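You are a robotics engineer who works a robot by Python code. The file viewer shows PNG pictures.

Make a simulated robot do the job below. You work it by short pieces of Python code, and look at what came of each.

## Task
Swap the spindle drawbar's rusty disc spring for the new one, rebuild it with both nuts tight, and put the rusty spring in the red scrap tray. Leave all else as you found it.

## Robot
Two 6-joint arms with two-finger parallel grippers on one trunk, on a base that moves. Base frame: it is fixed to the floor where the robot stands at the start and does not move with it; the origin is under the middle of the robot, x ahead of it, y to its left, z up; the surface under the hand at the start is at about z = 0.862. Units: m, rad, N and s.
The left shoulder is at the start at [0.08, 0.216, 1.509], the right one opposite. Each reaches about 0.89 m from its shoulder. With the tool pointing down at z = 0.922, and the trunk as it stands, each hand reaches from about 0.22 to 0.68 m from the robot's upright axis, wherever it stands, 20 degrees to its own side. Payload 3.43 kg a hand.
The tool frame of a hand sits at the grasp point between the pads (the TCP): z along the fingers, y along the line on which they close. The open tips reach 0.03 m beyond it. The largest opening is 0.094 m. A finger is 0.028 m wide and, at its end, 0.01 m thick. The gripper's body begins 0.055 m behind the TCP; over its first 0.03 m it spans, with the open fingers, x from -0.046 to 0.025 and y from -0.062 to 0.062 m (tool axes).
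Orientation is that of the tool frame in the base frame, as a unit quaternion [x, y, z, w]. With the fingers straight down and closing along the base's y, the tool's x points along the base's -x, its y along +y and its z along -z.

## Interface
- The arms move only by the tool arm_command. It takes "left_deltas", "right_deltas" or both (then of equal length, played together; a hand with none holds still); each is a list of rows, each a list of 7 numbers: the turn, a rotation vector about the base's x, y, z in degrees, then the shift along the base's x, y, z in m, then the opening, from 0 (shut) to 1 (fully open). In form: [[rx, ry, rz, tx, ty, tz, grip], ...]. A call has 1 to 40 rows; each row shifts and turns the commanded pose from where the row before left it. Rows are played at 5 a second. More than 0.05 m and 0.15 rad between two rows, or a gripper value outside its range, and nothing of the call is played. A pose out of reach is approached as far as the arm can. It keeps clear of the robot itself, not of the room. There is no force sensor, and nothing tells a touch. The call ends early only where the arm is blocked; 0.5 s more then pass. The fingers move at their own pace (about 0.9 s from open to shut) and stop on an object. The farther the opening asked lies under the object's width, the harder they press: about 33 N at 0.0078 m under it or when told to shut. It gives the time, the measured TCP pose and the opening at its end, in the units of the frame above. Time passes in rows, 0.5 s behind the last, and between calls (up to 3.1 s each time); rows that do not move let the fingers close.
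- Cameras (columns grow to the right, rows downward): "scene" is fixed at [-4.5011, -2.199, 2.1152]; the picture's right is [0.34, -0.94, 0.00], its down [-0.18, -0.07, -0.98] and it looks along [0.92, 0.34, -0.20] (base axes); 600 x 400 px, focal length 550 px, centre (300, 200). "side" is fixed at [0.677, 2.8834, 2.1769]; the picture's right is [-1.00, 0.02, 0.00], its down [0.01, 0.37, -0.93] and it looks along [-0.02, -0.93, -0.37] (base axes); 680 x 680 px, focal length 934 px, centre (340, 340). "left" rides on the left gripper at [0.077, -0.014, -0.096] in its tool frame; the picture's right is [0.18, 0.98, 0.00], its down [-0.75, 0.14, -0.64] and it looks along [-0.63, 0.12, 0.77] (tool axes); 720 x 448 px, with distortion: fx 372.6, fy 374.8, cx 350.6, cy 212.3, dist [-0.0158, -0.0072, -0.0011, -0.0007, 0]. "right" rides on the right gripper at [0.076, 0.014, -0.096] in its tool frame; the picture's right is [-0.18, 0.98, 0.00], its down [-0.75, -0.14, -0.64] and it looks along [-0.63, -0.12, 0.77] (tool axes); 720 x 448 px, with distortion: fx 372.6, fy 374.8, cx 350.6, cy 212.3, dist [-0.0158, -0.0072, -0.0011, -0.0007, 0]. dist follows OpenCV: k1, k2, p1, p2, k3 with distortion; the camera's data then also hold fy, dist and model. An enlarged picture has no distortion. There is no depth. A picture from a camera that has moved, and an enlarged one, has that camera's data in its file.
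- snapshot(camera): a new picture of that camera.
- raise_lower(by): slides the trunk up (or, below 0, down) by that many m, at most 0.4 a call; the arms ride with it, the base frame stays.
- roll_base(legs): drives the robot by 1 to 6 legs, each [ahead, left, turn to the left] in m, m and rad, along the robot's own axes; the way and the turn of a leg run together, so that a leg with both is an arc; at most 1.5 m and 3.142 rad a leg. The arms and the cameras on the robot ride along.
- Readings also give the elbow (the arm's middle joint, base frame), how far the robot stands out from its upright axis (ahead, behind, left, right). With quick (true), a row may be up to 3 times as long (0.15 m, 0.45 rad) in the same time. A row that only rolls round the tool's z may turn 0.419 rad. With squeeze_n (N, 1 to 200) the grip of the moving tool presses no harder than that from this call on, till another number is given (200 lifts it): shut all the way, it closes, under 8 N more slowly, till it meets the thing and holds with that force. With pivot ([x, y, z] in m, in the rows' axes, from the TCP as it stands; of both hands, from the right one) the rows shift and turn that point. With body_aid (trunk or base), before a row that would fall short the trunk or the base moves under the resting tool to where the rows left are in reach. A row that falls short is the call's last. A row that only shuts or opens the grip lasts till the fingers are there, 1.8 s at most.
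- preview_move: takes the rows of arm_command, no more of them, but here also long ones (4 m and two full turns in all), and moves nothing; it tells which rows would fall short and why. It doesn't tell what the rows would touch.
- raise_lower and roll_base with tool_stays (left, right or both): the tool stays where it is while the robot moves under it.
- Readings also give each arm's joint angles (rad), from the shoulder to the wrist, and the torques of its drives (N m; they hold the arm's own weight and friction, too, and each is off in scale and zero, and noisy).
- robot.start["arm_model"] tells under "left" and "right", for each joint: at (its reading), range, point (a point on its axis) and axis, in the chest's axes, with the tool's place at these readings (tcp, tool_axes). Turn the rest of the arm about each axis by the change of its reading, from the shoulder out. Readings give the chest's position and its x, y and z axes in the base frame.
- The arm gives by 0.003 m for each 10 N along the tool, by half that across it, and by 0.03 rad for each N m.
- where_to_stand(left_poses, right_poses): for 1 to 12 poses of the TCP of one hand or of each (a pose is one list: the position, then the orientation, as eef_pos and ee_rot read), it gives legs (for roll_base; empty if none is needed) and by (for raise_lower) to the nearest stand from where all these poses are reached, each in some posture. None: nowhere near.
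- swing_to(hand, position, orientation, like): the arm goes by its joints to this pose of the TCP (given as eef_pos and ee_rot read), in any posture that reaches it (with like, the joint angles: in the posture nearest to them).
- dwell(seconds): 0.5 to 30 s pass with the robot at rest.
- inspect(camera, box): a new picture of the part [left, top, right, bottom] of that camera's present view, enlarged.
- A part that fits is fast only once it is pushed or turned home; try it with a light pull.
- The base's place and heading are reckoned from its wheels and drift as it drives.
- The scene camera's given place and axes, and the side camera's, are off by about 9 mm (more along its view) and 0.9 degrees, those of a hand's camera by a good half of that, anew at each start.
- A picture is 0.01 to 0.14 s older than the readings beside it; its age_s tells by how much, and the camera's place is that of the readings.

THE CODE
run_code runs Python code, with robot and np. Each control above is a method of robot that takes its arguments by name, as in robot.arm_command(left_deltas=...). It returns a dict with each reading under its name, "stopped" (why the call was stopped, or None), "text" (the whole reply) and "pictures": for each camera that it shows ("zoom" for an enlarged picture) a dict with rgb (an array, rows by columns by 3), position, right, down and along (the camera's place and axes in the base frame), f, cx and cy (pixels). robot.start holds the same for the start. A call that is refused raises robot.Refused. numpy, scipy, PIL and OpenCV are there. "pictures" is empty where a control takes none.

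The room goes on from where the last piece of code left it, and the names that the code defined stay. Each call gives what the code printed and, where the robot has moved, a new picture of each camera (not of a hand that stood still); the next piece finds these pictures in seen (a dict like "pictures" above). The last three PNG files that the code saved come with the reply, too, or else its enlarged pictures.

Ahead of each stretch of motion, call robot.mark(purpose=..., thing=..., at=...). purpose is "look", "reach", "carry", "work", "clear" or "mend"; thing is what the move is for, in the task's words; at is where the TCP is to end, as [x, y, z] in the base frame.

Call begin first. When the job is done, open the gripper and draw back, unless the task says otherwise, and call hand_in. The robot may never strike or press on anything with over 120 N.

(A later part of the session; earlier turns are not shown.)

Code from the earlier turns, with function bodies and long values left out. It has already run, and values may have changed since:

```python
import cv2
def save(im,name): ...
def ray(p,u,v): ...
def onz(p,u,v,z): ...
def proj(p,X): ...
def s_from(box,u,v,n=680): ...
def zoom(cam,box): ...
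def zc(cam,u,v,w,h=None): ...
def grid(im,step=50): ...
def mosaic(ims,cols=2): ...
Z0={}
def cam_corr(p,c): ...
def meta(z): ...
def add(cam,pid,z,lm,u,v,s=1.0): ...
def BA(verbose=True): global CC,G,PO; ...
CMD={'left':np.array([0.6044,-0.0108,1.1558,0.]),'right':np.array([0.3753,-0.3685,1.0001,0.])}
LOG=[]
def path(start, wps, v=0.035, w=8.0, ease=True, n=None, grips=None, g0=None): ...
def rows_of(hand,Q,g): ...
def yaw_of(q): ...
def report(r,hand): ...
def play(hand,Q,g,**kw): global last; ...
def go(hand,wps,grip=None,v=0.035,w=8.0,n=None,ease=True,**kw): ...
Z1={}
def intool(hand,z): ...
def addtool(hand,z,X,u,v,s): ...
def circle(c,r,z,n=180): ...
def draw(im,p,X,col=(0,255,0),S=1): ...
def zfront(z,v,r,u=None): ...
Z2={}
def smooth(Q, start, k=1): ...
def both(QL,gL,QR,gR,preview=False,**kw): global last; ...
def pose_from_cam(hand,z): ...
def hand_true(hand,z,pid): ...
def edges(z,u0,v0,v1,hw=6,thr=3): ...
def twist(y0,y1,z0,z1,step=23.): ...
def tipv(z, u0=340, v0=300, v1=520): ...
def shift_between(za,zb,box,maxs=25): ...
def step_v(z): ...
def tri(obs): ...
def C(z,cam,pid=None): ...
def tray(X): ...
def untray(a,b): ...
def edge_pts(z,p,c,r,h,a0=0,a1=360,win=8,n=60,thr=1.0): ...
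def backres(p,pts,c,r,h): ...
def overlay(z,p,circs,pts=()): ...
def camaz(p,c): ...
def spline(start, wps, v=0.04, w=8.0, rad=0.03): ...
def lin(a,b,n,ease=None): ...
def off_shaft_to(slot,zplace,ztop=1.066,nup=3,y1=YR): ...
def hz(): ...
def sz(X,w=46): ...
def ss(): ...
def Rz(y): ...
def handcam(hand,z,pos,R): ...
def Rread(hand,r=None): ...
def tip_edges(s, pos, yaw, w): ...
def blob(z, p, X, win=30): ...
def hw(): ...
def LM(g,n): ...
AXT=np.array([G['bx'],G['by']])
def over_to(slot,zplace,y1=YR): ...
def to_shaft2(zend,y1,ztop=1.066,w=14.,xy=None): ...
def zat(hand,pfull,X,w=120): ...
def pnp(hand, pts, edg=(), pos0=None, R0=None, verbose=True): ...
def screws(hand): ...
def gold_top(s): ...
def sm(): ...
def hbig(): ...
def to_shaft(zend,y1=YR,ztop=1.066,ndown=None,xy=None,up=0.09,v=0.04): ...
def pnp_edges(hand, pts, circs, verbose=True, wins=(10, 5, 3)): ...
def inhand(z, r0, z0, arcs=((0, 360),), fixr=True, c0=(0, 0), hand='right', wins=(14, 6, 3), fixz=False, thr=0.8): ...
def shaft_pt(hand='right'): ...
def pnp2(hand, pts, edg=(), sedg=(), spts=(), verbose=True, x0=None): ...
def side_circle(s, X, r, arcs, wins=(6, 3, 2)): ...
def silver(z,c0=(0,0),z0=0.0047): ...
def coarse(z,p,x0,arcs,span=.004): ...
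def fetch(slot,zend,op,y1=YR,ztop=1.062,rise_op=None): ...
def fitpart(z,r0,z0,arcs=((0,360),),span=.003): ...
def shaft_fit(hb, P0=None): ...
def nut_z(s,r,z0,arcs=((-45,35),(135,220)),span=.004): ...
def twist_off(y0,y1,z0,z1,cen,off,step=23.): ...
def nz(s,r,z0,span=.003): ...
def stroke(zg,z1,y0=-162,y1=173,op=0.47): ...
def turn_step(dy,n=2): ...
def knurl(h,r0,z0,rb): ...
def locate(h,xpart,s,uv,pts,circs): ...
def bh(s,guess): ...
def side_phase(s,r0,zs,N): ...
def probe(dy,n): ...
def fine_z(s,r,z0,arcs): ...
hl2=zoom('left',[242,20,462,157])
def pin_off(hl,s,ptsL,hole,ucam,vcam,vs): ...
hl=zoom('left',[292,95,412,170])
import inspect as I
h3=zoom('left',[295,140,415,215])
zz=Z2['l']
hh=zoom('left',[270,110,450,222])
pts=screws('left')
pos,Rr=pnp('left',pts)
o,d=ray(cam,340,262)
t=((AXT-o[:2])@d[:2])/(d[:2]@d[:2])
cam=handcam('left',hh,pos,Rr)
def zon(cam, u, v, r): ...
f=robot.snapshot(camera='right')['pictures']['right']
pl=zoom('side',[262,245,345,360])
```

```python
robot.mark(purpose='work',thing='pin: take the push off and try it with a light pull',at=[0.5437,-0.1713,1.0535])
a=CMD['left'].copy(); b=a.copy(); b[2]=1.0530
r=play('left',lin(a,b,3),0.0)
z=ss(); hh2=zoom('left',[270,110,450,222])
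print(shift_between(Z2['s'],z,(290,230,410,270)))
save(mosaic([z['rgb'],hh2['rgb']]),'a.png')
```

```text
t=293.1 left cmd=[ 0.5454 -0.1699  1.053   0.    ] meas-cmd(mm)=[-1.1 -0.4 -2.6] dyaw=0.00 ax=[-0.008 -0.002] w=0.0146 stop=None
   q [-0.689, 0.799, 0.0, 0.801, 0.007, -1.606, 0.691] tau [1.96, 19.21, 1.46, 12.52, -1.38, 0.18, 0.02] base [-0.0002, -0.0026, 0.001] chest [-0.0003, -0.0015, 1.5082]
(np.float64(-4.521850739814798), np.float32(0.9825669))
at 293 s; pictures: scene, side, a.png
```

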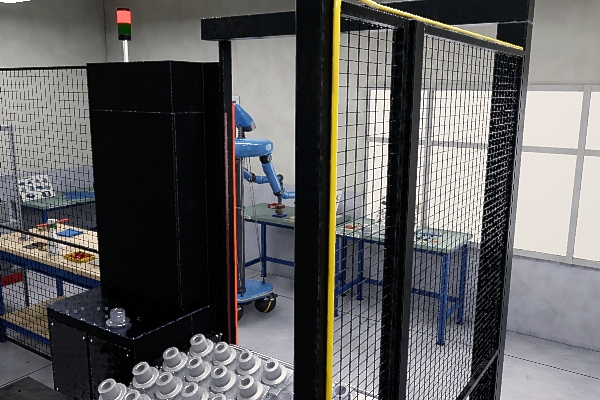

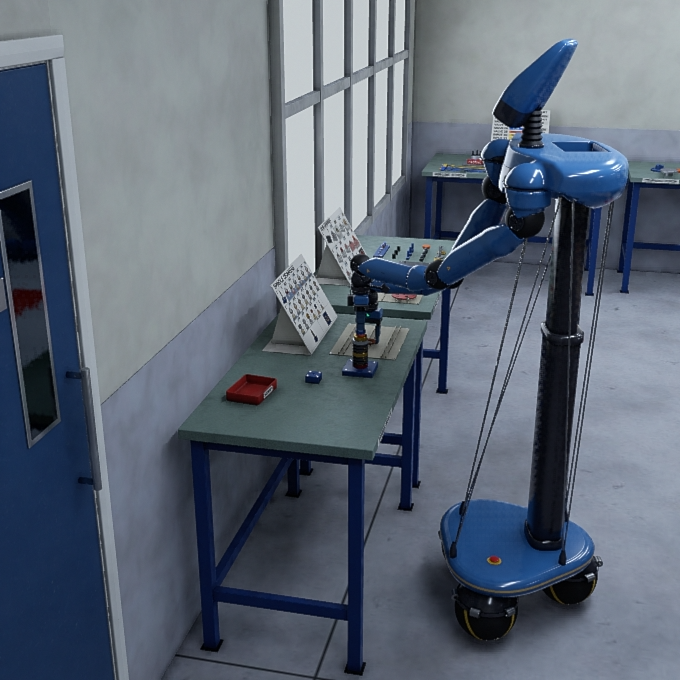

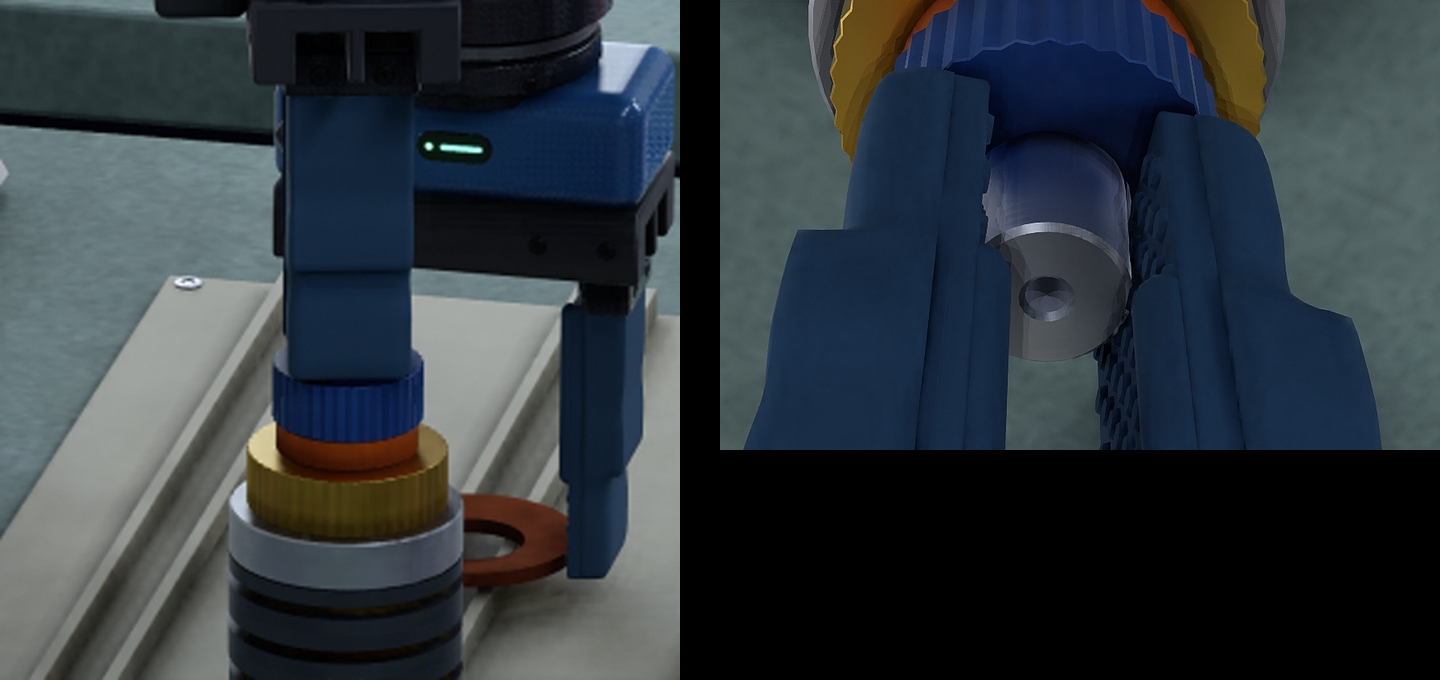

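```python
a1=zoom('left',[0,160,120,235]); a2=zoom('left',[0,190,48,230])
pl=zc('side',313,328,14) ; pl2=zc('side',315,305,14)
save(mosaic([a1['rgb'],a2['rgb']]),'a.png'); save(mosaic([pl['rgb'],pl2['rgb']]),'b.png')
from scipy.spatial.transform import Rotation as Rot
e=LOG[0][2]; cam0=handcam('left',Z1['pin'],e['left_eef_pos'],Rot.from_quat(e['left_ee_rot']).as_matrix()) if False else C(Z1['pin'],'left')
o,d=ray(cam0,365,284); t=((AXT-o[:2])@d[:2])/(d[:2]@d[:2]); print('pin top at start (left cam)',o+t*d)
cs=C(Z1['s'],'side'); o,d=ray(cs,349,372); t=((AXT-o[:2])@d[:2])/(d[:2]@d[:2]); print('pin top at start (side)',o+t*d)
o,d=ray(cs,349,450); t=((AXT-o[:2])@d[:2])/(d[:2]@d[:2]); print('nut top at start (side)',o+t*d)
def up(z,box,k):
    x0,y0,x1,y1=box; return cv2.resize(z['rgb'][y0:y1,x0:x1],None,fx=k,fy=k,interpolation=cv2.INTER_CUBIC)
save(mosaic([up(Z1['s'],(260,340,440,520),4),up(Z2['s2'],(260,255,440,435),4)]),'c.png')
```

```text
pin top at start (left cam) [ 0.5438 -0.172   1.0418]
pin top at start (side) [ 0.5436 -0.1712  1.0393]
nut top at start (side) [ 0.5435 -0.1711  1.0196]
at 293 s; pictures: a.png, b.png, c.png
```

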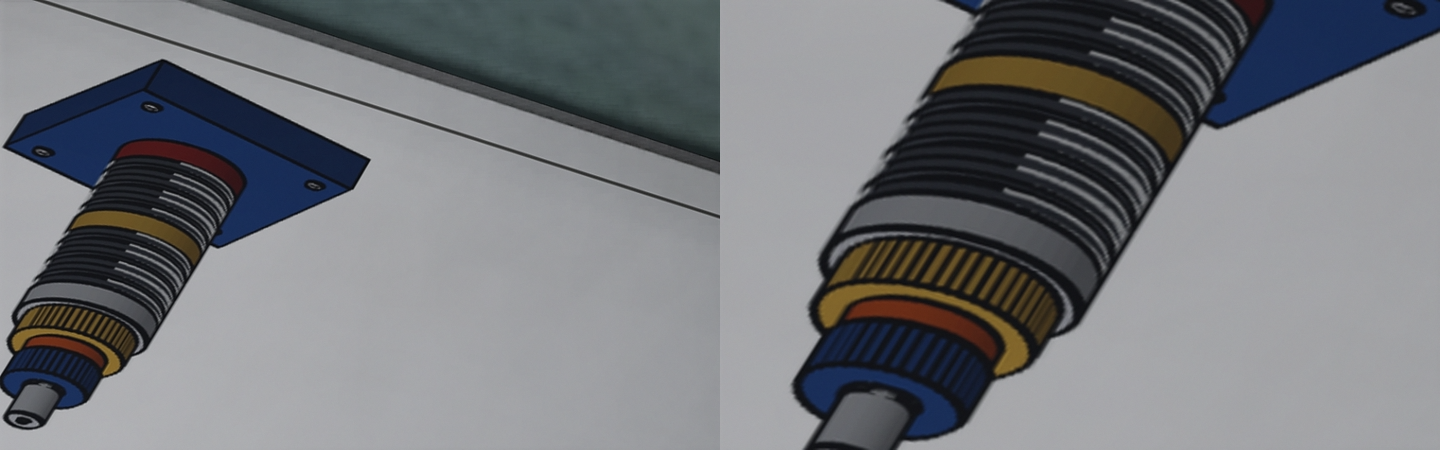

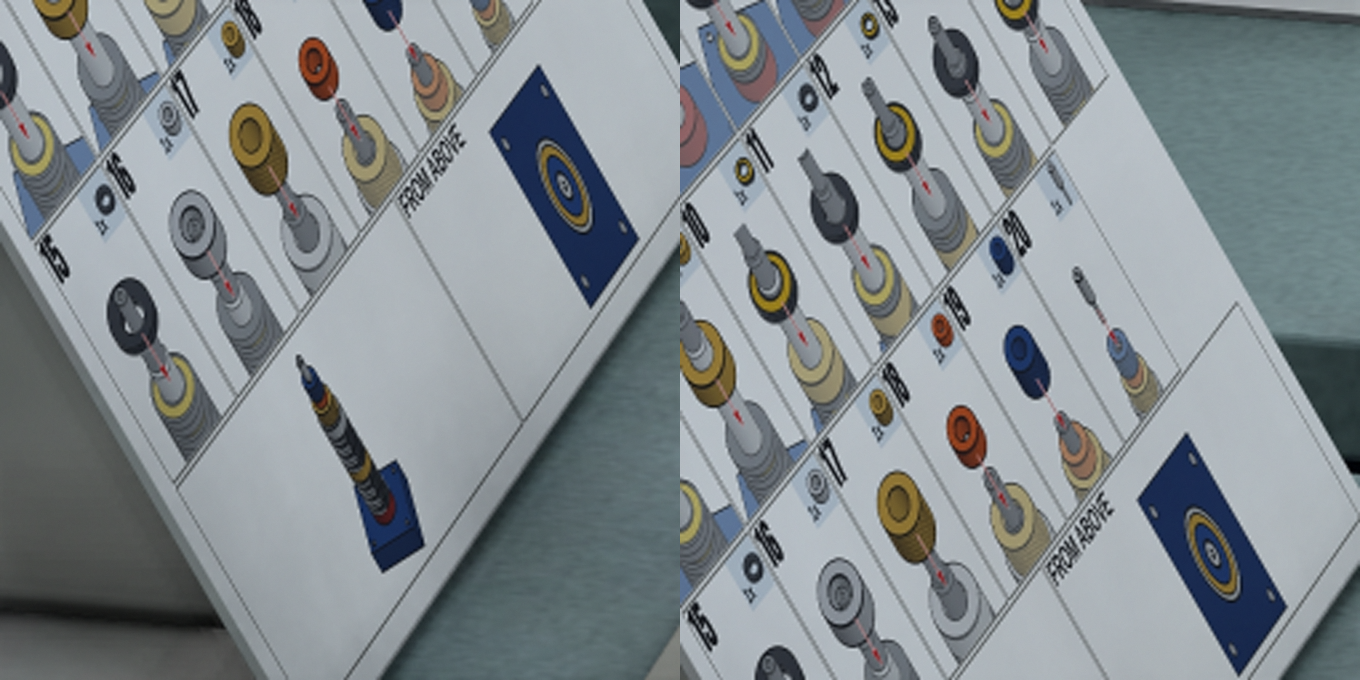

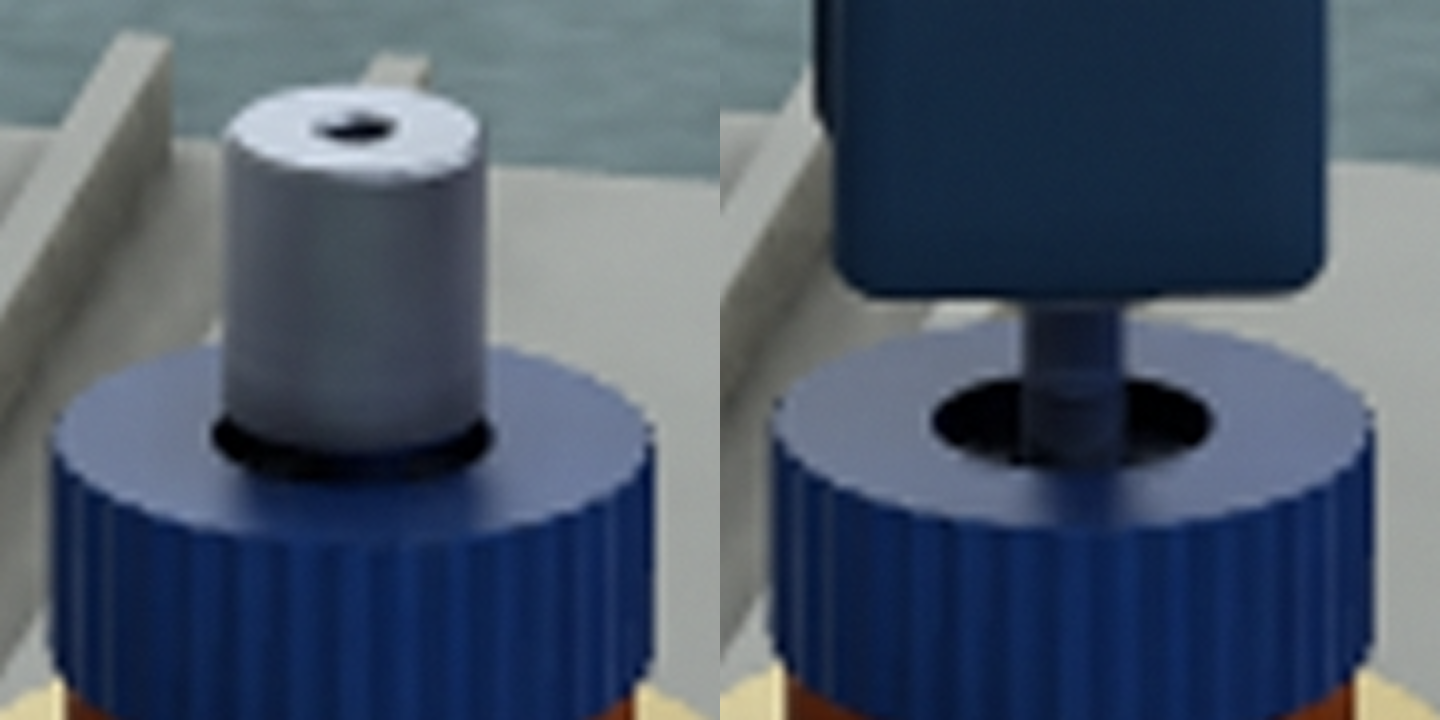

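```python
a3=zoom('left',[0,205,48,235]); save(a3['rgb'],'a.png'); print(a3['f'],a3['rgb'].shape)
for e in LOG[1:6]+LOG[-5:]:
    if e[0]=='left': print(e[1],e[2]['clock'],e[2]['left_eef_pos'],e[2]['left_joint torques'],e[2]['left_joint angles'])
```

```text
5254.4 (450, 720, 3)
[ 0.5445 -0.17    1.0525  0.    ] 3.2 [0.5444, -0.1701, 1.0531] [-1.03, 16.79, 1.29, 11.63, -0.27, -0.36, 0.07] [-0.695, 0.796, 0.0, 0.82, -0.002, -1.621, 0.696]
[ 0.5445 -0.17    1.0525  0.    ] 4.0 [0.5447, -0.1703, 1.0535] [-1.0, 16.67, 1.35, 10.87, -0.31, -0.4, 0.07] [-0.695, 0.798, 0.0, 0.82, -0.002, -1.621, 0.696]
[ 0.5445 -0.17    1.0585  0.    ] 4.8 [0.5444, -0.1698, 1.0541] [0.82, 20.38, 1.43, 14.48, -0.95, -0.71, 0.03] [-0.691, 0.794, 0.0, 0.831, 0.003, -1.63, 0.693]
[ 0.5445 -0.17    1.0635  0.    ] 5.6 [0.5445, -0.1709, 1.0631] [0.58, 18.31, 1.4, 12.69, -0.66, -0.48, 0.01] [-0.693, 0.798, 0.0, 0.846, 0.0, -1.648, 0.695]
[0.64 0.06 1.13 0.  ] 10.4 [0.6425, 0.0618, 1.1275] [-1.01, 16.35, 1.42, 11.38, -0.26, -0.31, 0.08] [-0.269, 0.738, 0.0, 1.161, -0.003, -1.902, 0.269]
[ 0.5454 -0.1699  1.072   0.    ] 289.4 [0.5437, -0.1713, 1.0726] [-1.15, 17.29, 1.42, 11.31, -0.24, -0.28, 0.06] [-0.693, 0.789, 0.0, 0.894, 0.002, -1.681, 0.695]
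[ 0.5454 -0.1699  1.0525  0.    ] 291.2 [0.5441, -0.1706, 1.0561] [0.53, 14.9, 1.38, 8.86, -0.87, 0.44, 0.07] [-0.689, 0.801, 0.0, 0.813, 0.005, -1.618, 0.691]
[ 0.5454 -0.1699  1.0455  0.    ] 292.3 [0.5441, -0.1703, 1.0503] [0.44, 13.03, 1.23, 7.04, -0.78, 0.59, 0.04] [-0.691, 0.806, 0.0, 0.785, 0.003, -1.593, 0.691]
[ 0.5454 -0.1699  1.053   0.    ] 293.1 [0.5443, -0.1703, 1.0504] [1.96, 19.21, 1.46, 12.52, -1.38, 0.18, 0.02] [-0.689, 0.799, 0.0, 0.801, 0.007, -1.606, 0.691]
at 293 s; pictures: a.png
```

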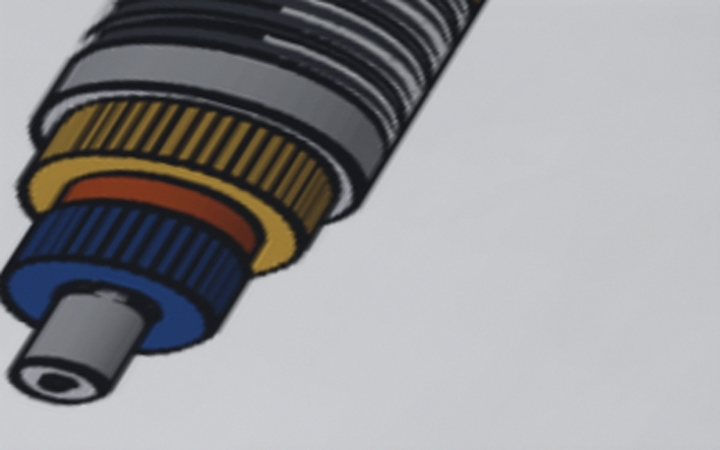

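```python
zlow=z
robot.mark(purpose='mend',thing='pin: draw it back up to the height at which it stood',at=[0.5437,-0.1713,1.054])
a=CMD['left'].copy(); b=a+[-0.0005,-0.0005,0,0]; b[2]=1.0570
r=play('left',lin(a,b,4),0.0)
def pinstate():
    z=ss(); hh=zoom('left',[270,110,450,222]); h3=zoom('left',[295,140,415,215])
    print('finger rise since lowest',shift_between(zlow,z,(290,250,410,290)),'cam z',hh['position'])
    return z,hh,h3
z,hh2,h3b=pinstate()
save(mosaic([z['rgb'],np.vstack([hh2['rgb'],Z2['l']['rgb']])]),'a.png')
```

```text
t=294.3 left cmd=[ 0.5449 -0.1704  1.057   0.    ] meas-cmd(mm)=[-0.2 -0.4 -4.7] dyaw=0.11 ax=[-0.006 -0.002] w=0.0146 stop=None
   q [-0.691, 0.794, 0.0, 0.822, 0.005, -1.618, 0.693] tau [0.21, 21.48, 1.38, 15.26, -0.87, -0.29, 0.07] base [-0.0001, -0.0026, 0.001] chest [0.0004, -0.0009, 1.5085]
finger rise since lowest (np.float64(2.239946823339073), np.float32(0.97969705)) cam z [ 0.4681 -0.1862  1.15  ]
at 294 s; pictures: scene, side, a.png
```

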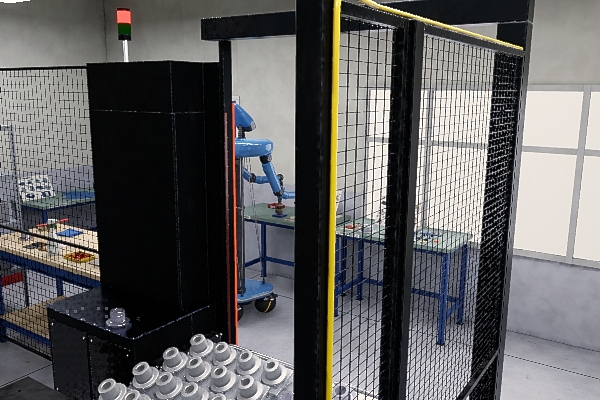

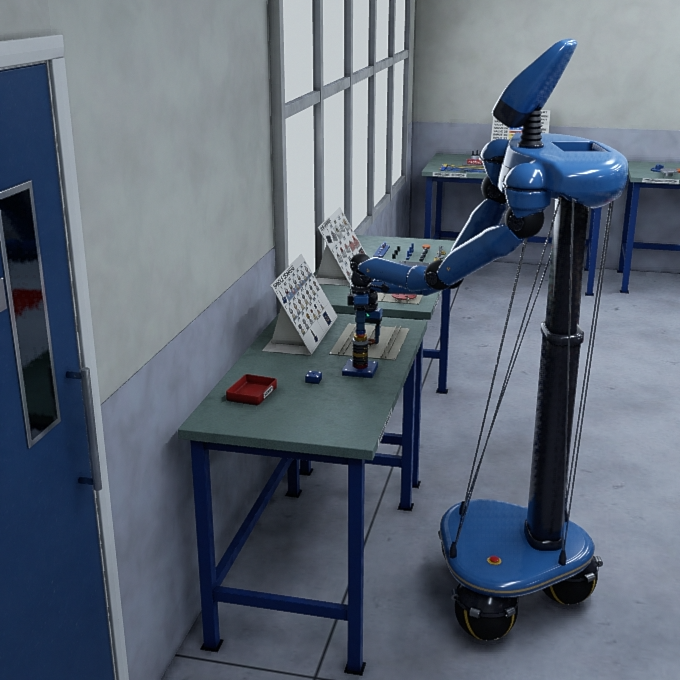

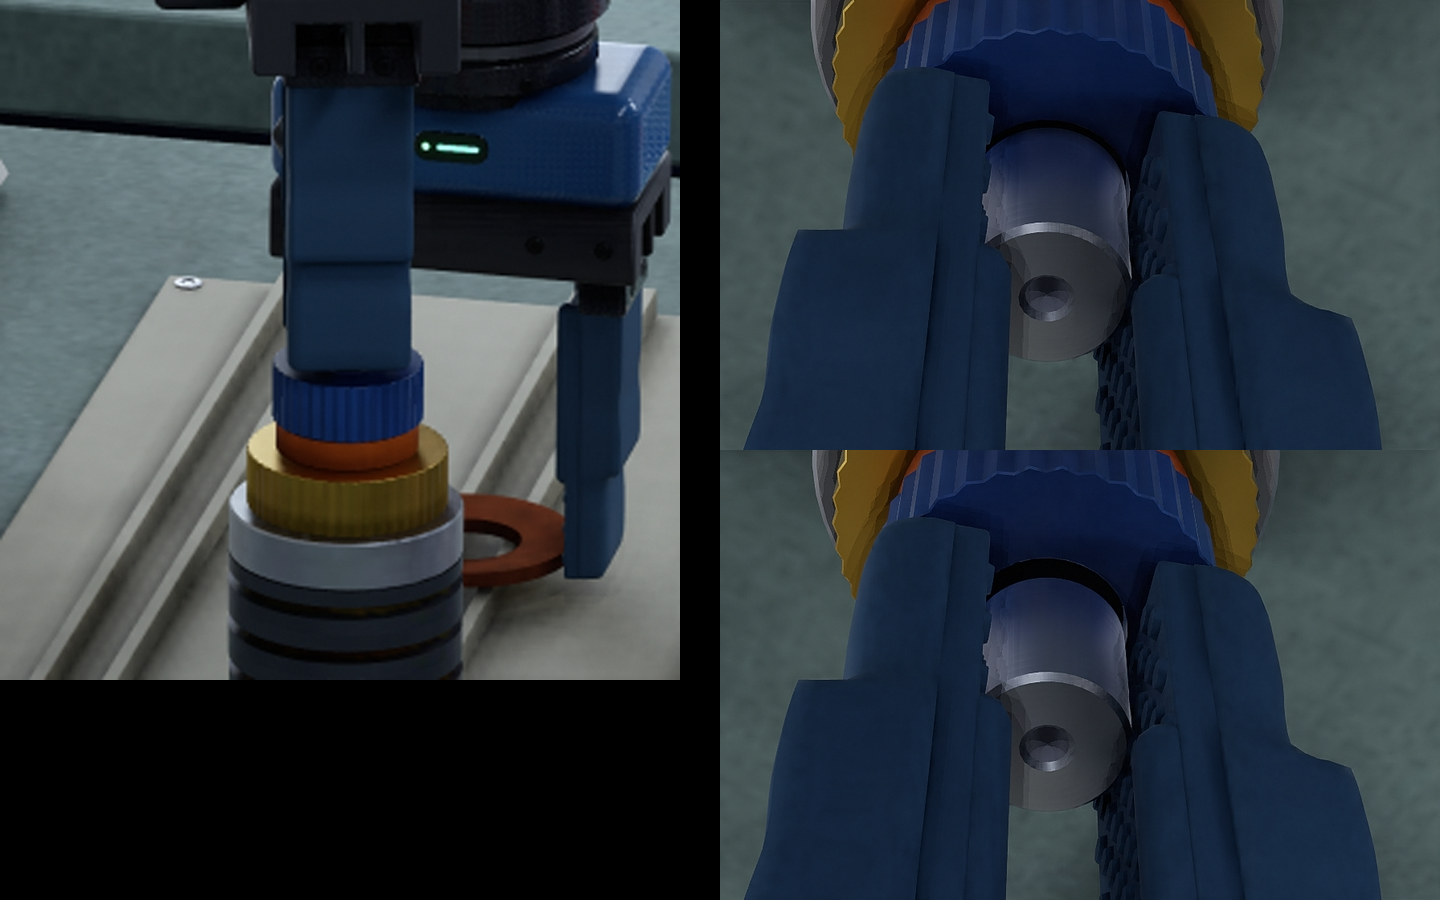

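```python
rr=robot.snapshot(camera='left'); print(rr['text']); print(rr['pictures']['left']['position'])
z,hh2,h3b=pinstate()
pts=screws('left'); pos,Rr=pnp('left',pts)
def axz(cam,u,v):
    o,d=ray(cam,u,v); t=((AXT-o[:2])@d[:2])/(d[:2]@d[:2]); return o+t*d
print('pin top now',axz(handcam('left',h3b,pos,Rr),340,262))
e=LOG[0][2]; R0_=Rot.from_quat(e['left_ee_rot']).as_matrix()
import copy
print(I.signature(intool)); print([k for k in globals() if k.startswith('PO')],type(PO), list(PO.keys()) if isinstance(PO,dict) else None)
for pid in PO:
    if 'l' in str(pid).lower() or '1' in str(pid):
        try: print(pid,axz(C(Z1['pin'],'left',pid),365,284))
        except Exception as ex: print(pid,ex)
hn=zoom('left',[295,105,415,180]); save(mosaic([hn['rgb'],h3b['rgb'],Z1['pin']['rgb']]),'a.png')
```

```text
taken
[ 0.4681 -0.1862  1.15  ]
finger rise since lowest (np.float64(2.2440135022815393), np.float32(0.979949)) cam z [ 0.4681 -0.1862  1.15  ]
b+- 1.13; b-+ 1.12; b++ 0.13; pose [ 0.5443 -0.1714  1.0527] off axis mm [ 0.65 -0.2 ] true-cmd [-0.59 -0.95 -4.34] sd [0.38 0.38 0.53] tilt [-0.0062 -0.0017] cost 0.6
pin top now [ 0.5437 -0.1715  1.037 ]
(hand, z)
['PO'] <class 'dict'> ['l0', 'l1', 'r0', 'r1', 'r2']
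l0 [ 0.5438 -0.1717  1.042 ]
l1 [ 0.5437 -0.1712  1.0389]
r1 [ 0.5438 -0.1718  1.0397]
at 294 s; pictures: a.png
```

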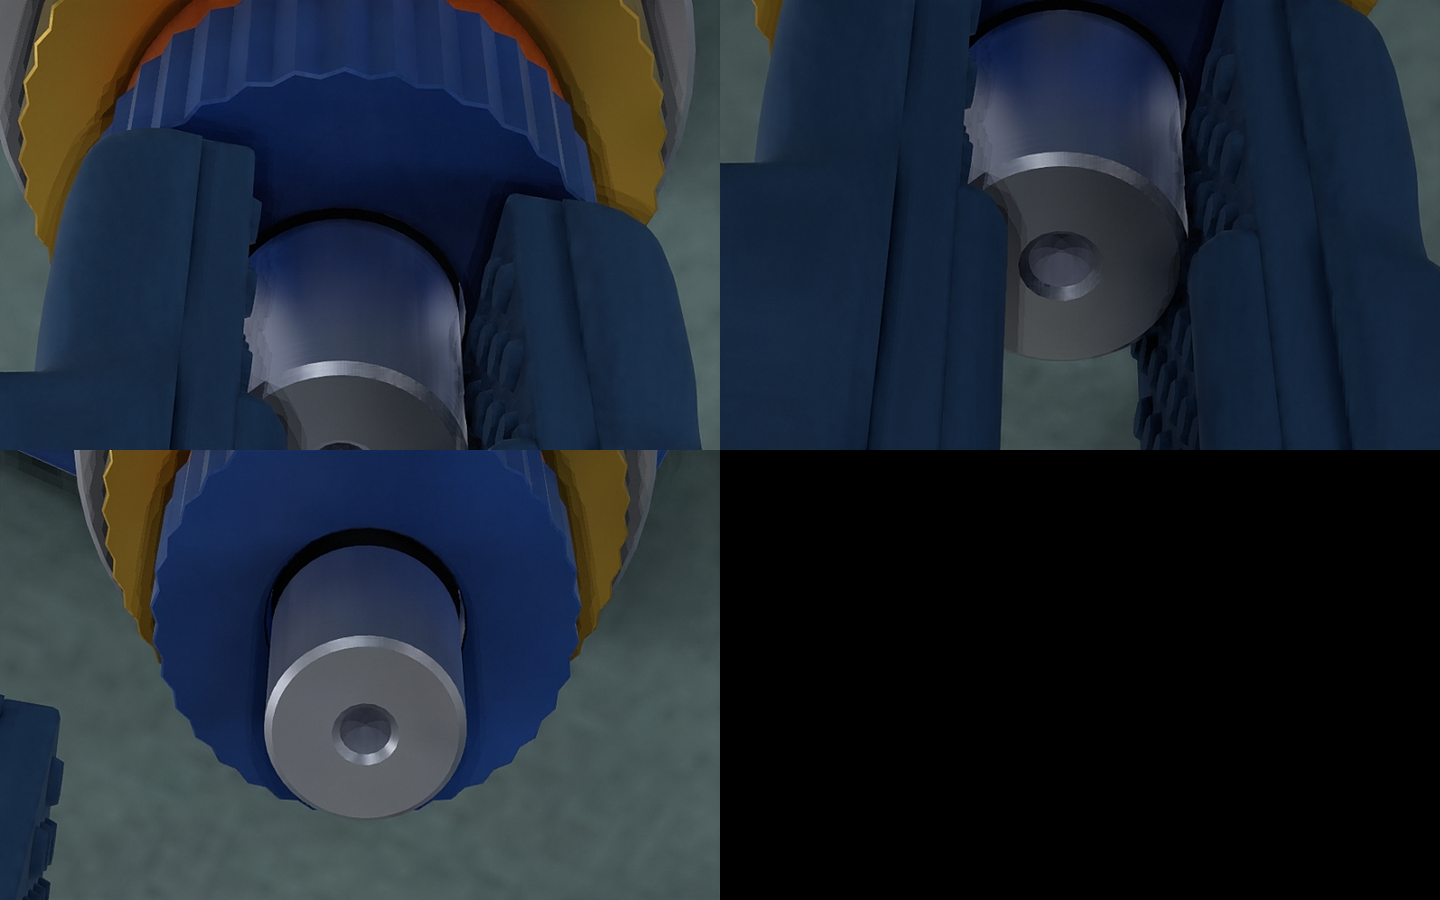

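```python
a=CMD['left'].copy(); b=a.copy(); b[2]=1.0585
r=play('left',lin(a,b,2),0.0)
z,hh2,h3b=pinstate()
pts=screws('left'); pos,Rr=pnp('left',pts)
print('pin top now',axz(handcam('left',h3b,pos,Rr),340,262))
save(mosaic([z['rgb'],np.vstack([hh2['rgb'],Z2['l']['rgb']])]),'a.png')
```

```text
t=295.1 left cmd=[ 0.5449 -0.1704  1.0585  0.    ] meas-cmd(mm)=[-0.5  0.7 -2.8] dyaw=0.11 ax=[-0.004 -0.002] w=0.0146 stop=None
   q [-0.693, 0.791, 0.0, 0.833, 0.003, -1.625, 0.695] tau [-0.5, 21.9, 1.37, 15.24, -0.65, -0.36, 0.11] base [-0.0002, -0.0026, 0.001] chest [0.0005, -0.0007, 1.5085]
finger rise since lowest (np.float64(4.314081762366149), np.float32(0.96658605)) cam z [ 0.4674 -0.1857  1.1507]
b+- 1.14; b-+ 1.13; b++ 0.02; pose [ 0.5443 -0.1713  1.0548] off axis mm [ 0.61 -0.13] true-cmd [-0.63 -0.88 -3.72] sd [0.38 0.38 0.54] tilt [-0.0042 -0.0019] cost 0.44
pin top now [ 0.5437 -0.1714  1.0391]
at 295 s; pictures: scene, side, a.png
```

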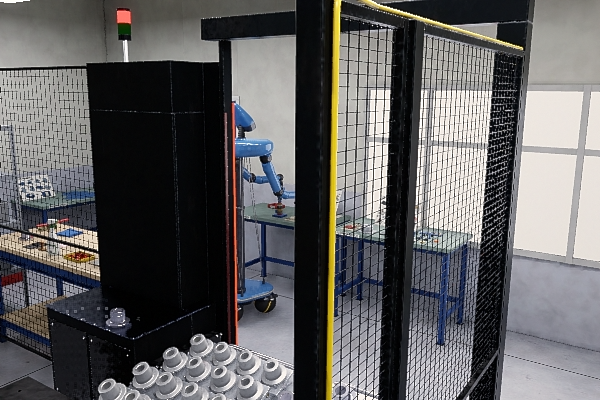

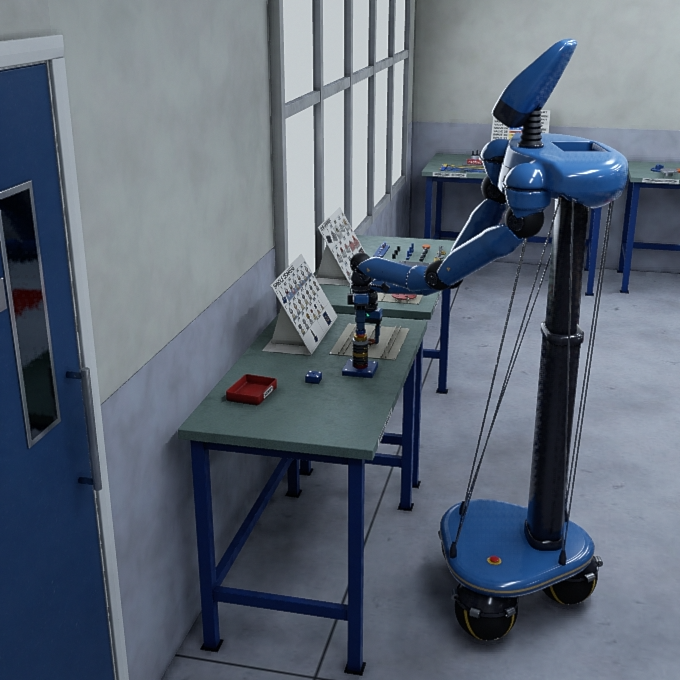

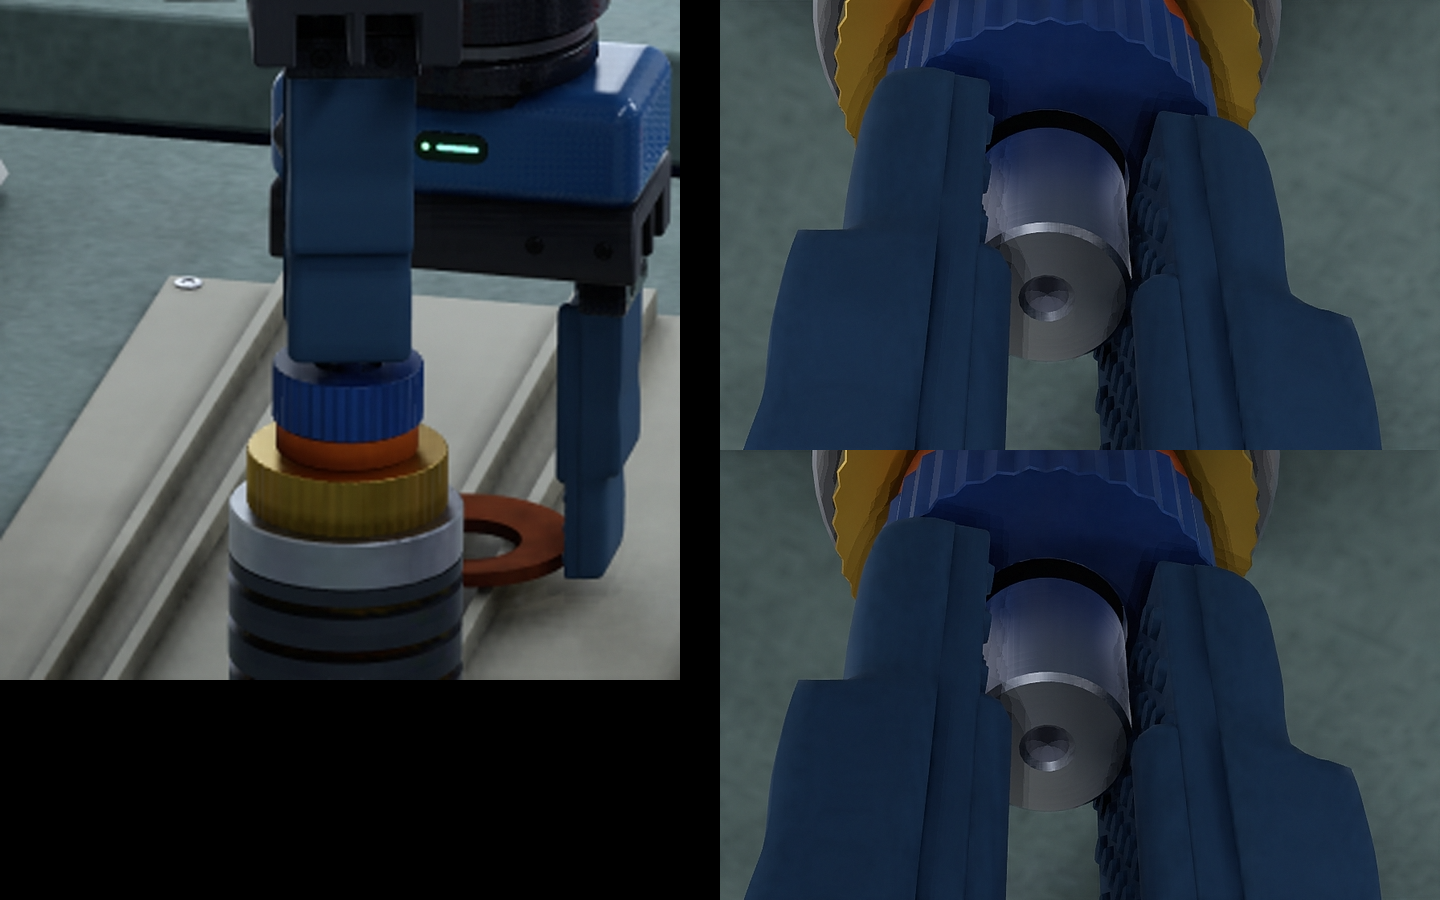

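```python
robot.mark(purpose='clear',thing='pin: let go and lift the hand off the drawbar',at=[0.544,-0.171,1.10])
a=CMD['left'].copy(); b=a.copy(); b[2]=1.0548; c=b.copy(); c[2]=1.10
Q=np.vstack([lin(a,b,1),[b]*3,lin(b,c,4,[.6,1.2,1.3,.9])])
g=[0,0.42,0.42,0.42,0.42,0.42,0.42,0.42]
r=play('left',Q,g)
zf=zc('side',360,322,46); print(zf['cx'],zf['cy'],Z1['s']['cx'],Z1['s']['cy'])
print('pin top vs start mm',shift_between(Z1['s'],zf,(312,355,388,400)))
print('blue nut vs start mm',shift_between(Z1['s'],zf,(268,470,430,535)))
save(mosaic([zf['rgb'],Z1['s']['rgb']]),'a.png')
print(robot.start['left_eef_pos'],robot.start['right_eef_pos'])
```

```text
t=297.7 left cmd=[ 0.5449 -0.1704  1.1     0.    ] meas-cmd(mm)=[ 2.8 -0.9 -0.2] dyaw=0.11 ax=[-0.004 -0.002] w=0.0394 stop=None
   q [-0.688, 0.806, 0.0, 0.944, 0.003, -1.752, 0.691] tau [-1.12, 17.7, 1.27, 11.09, -0.25, -0.29, 0.11] base [-0.0002, -0.0026, 0.001] chest [0.0007, -0.0005, 1.5079]
44.3 606.1 44.3 606.1
pin top vs start mm (np.float64(0.24635771251454647), np.float32(0.68701416))
blue nut vs start mm (np.float64(-0.09814833804052703), np.float32(0.93856204))
[0.6047, -0.0096, 1.1558] [0.3758, -0.3681, 1.0001]
at 298 s; pictures: scene, left, side, a.png
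```

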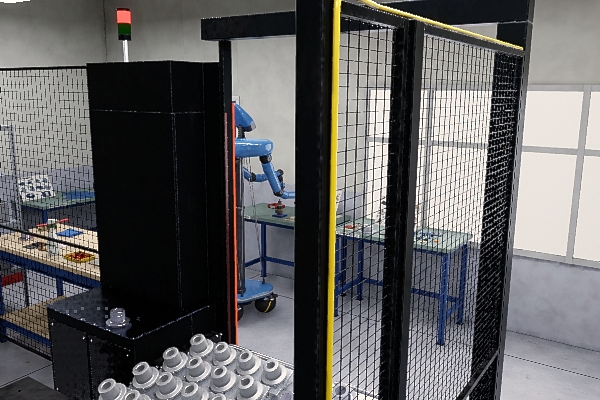

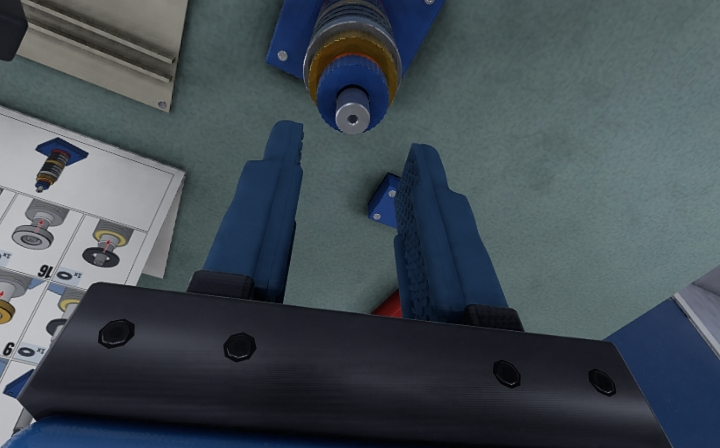

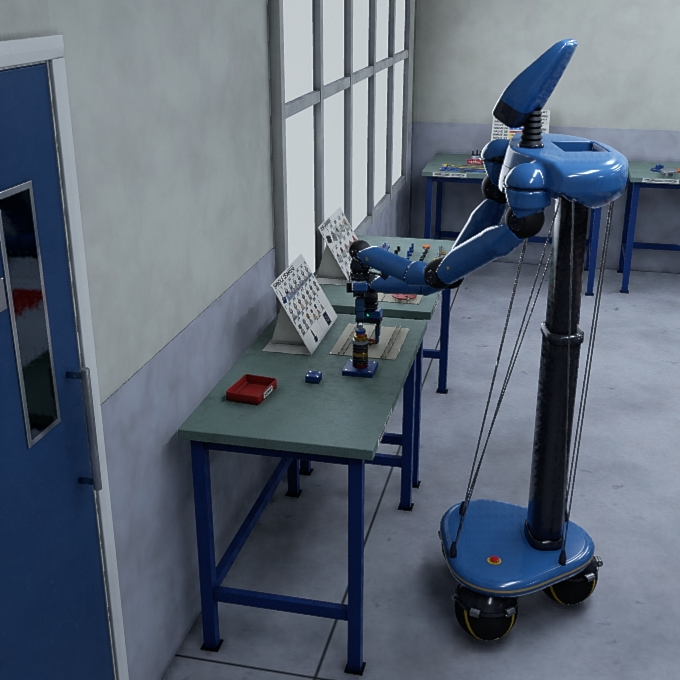

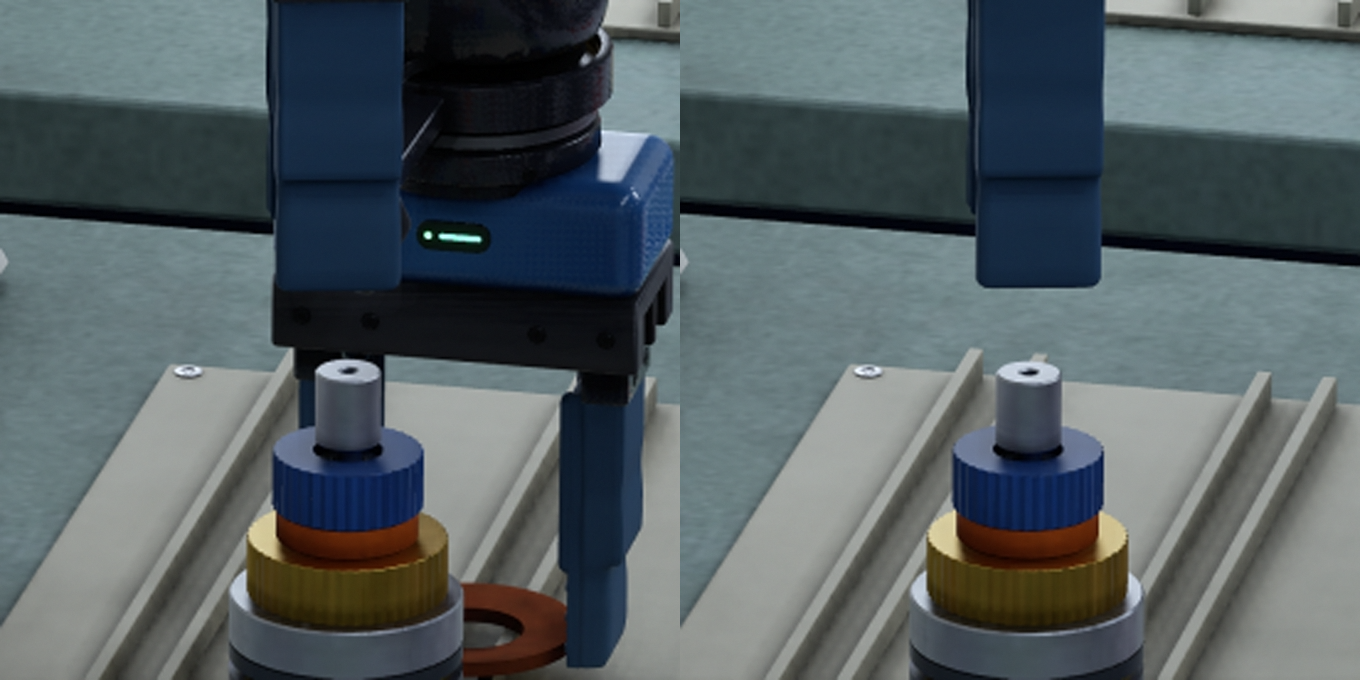

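```python
def prof(z,x0,x1,y0,y1): return z['rgb'][y0:y1,x0:x1].astype(float).mean((1,2))
def cen(z):
    im=z['rgb'][364:380,334:364].astype(float).mean(2); w=np.clip(170-im,0,None); yy,xx=np.mgrid[364:380,334:364]; return (w*xx).sum()/w.sum(),(w*yy).sum()/w.sum()
print(cen(zf),cen(Z1['s']))
for zz in (zf,Z1['s']):
    p=prof(zz,342,356,440,466); gr=np.diff(p); j=gr.argmin(); print('head bottom edge',440+j+0.5+0.5*(gr[j-1]-gr[j+1])/(gr[j-1]-2*gr[j]+gr[j+1]), end=' ')
    j=gr[j:].argmax()+j; print('hole edge',440+j+0.5+0.5*(gr[j-1]-gr[j+1])/(gr[j-1]-2*gr[j]+gr[j+1]))
hp=zoom('left',[292,75,412,150])
save(mosaic([up(zf,(290,345,410,475),5),up(Z1['s'],(290,345,410,475),5)]),'a.png')
save(mosaic([hp['rgb'],Z1['pin']['rgb']]),'b.png')
bz=zoom('side',[170,300,630,680]); save(grid(bz) if False else bz['rgb'],'c.png'); print(bz['rgb'].shape,bz['f'],bz['cx'],bz['cy'])
```

```text
(np.float64(348.97942596646976), np.float64(370.47488228413766)) (np.float64(349.493469484683), np.float64(372.17006479628185))
head bottom edge 450.295652173913 hole edge 462.5090909090909
head bottom edge 452.546875 hole edge 461.5692307692308
(680, 680, 3) 1380.9 251.3 177.4
at 298 s; pictures: a.png, b.png, c.png
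```

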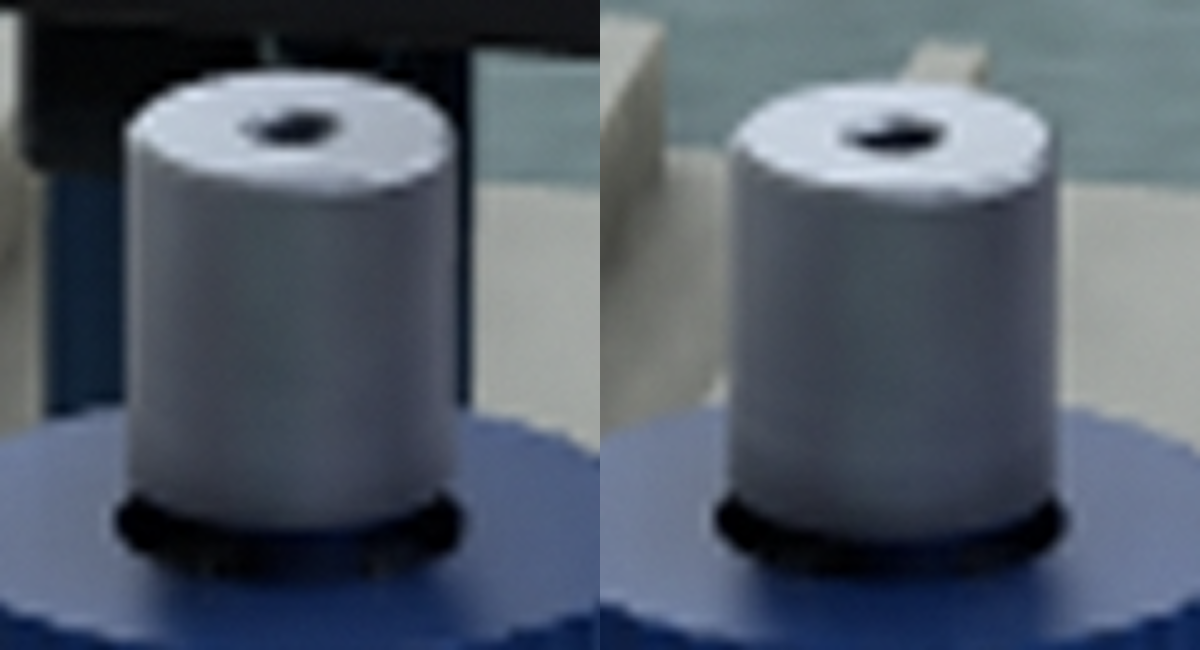

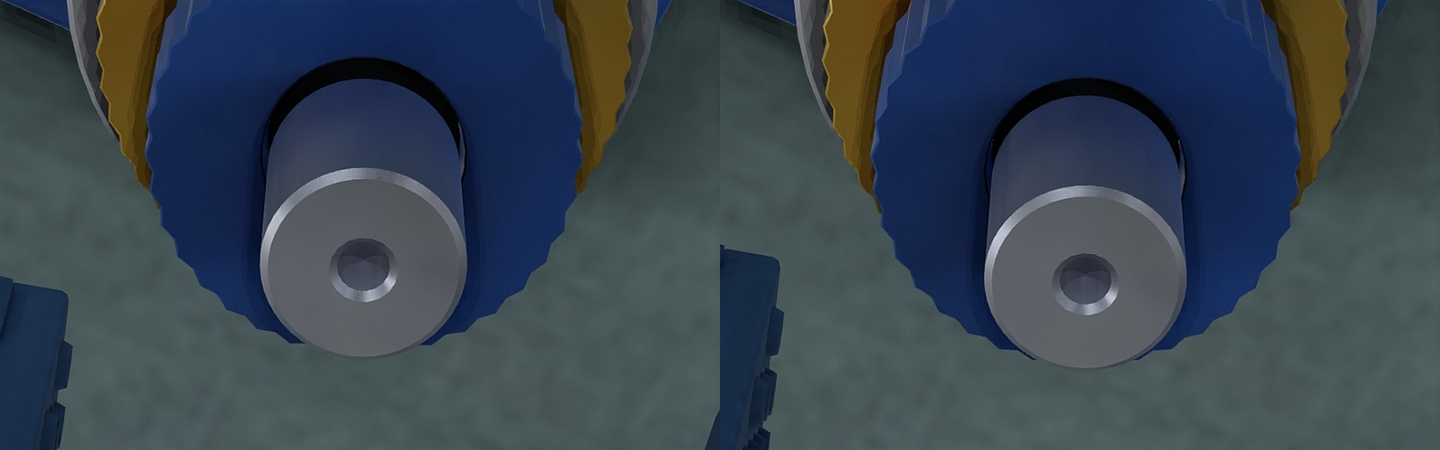

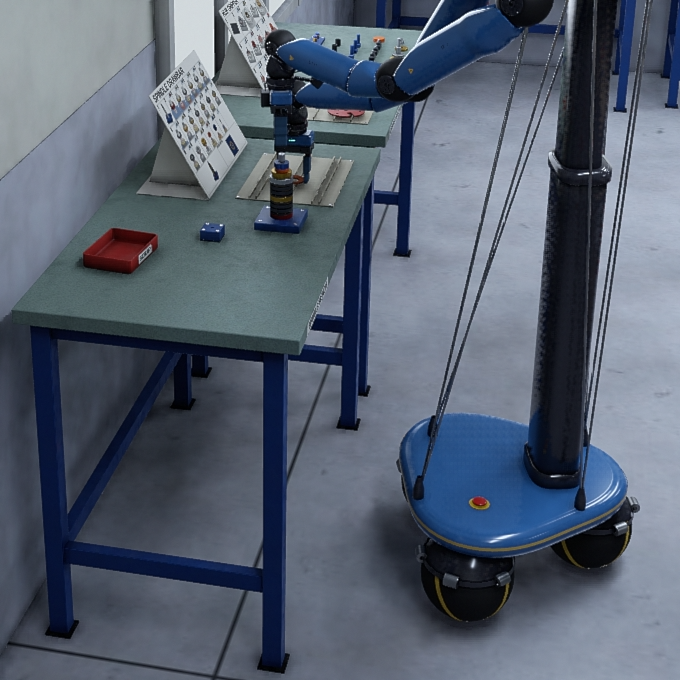

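```python
a4=zoom('left',[5,135,125,210])
big=cv2.resize(a4['rgb'],None,fx=2,fy=2,interpolation=cv2.INTER_CUBIC)
save(big,'a.png')
# profile along the drawing's axis in the closer picture
p0=np.array([60,381.]); d=np.array([50,-76.]); d/=np.linalg.norm(d)
M=np.array([[ -d[1],d[0],0],[d[0],d[1],0]]); 
A=np.array([[-d[1]/3,d[0]/3,0],[d[0]/3,d[1]/3,0]]); A[:,2]=p0-A[:,:2]@np.array([600,120.])
rot=cv2.warpAffine(a3['rgb'],A,(1200,1300),flags=cv2.INTER_CUBIC|cv2.WARP_INVERSE_MAP)
save(rot,'b.png')
pr=rot[:,590:610].astype(float).mean((1,2))
from scipy.signal import find_peaks
pk,_=find_peaks(-pr,prominence=6); print(pk,pr[pk].round())
```

```text
[  57   96  174  413  449  520  722  821  887 1077 1107 1276] [31. 25. 25. 92. 28. 26. 25. 24. 25. 24. 23. 24.]
at 298 s; pictures: a.png, b.png
```

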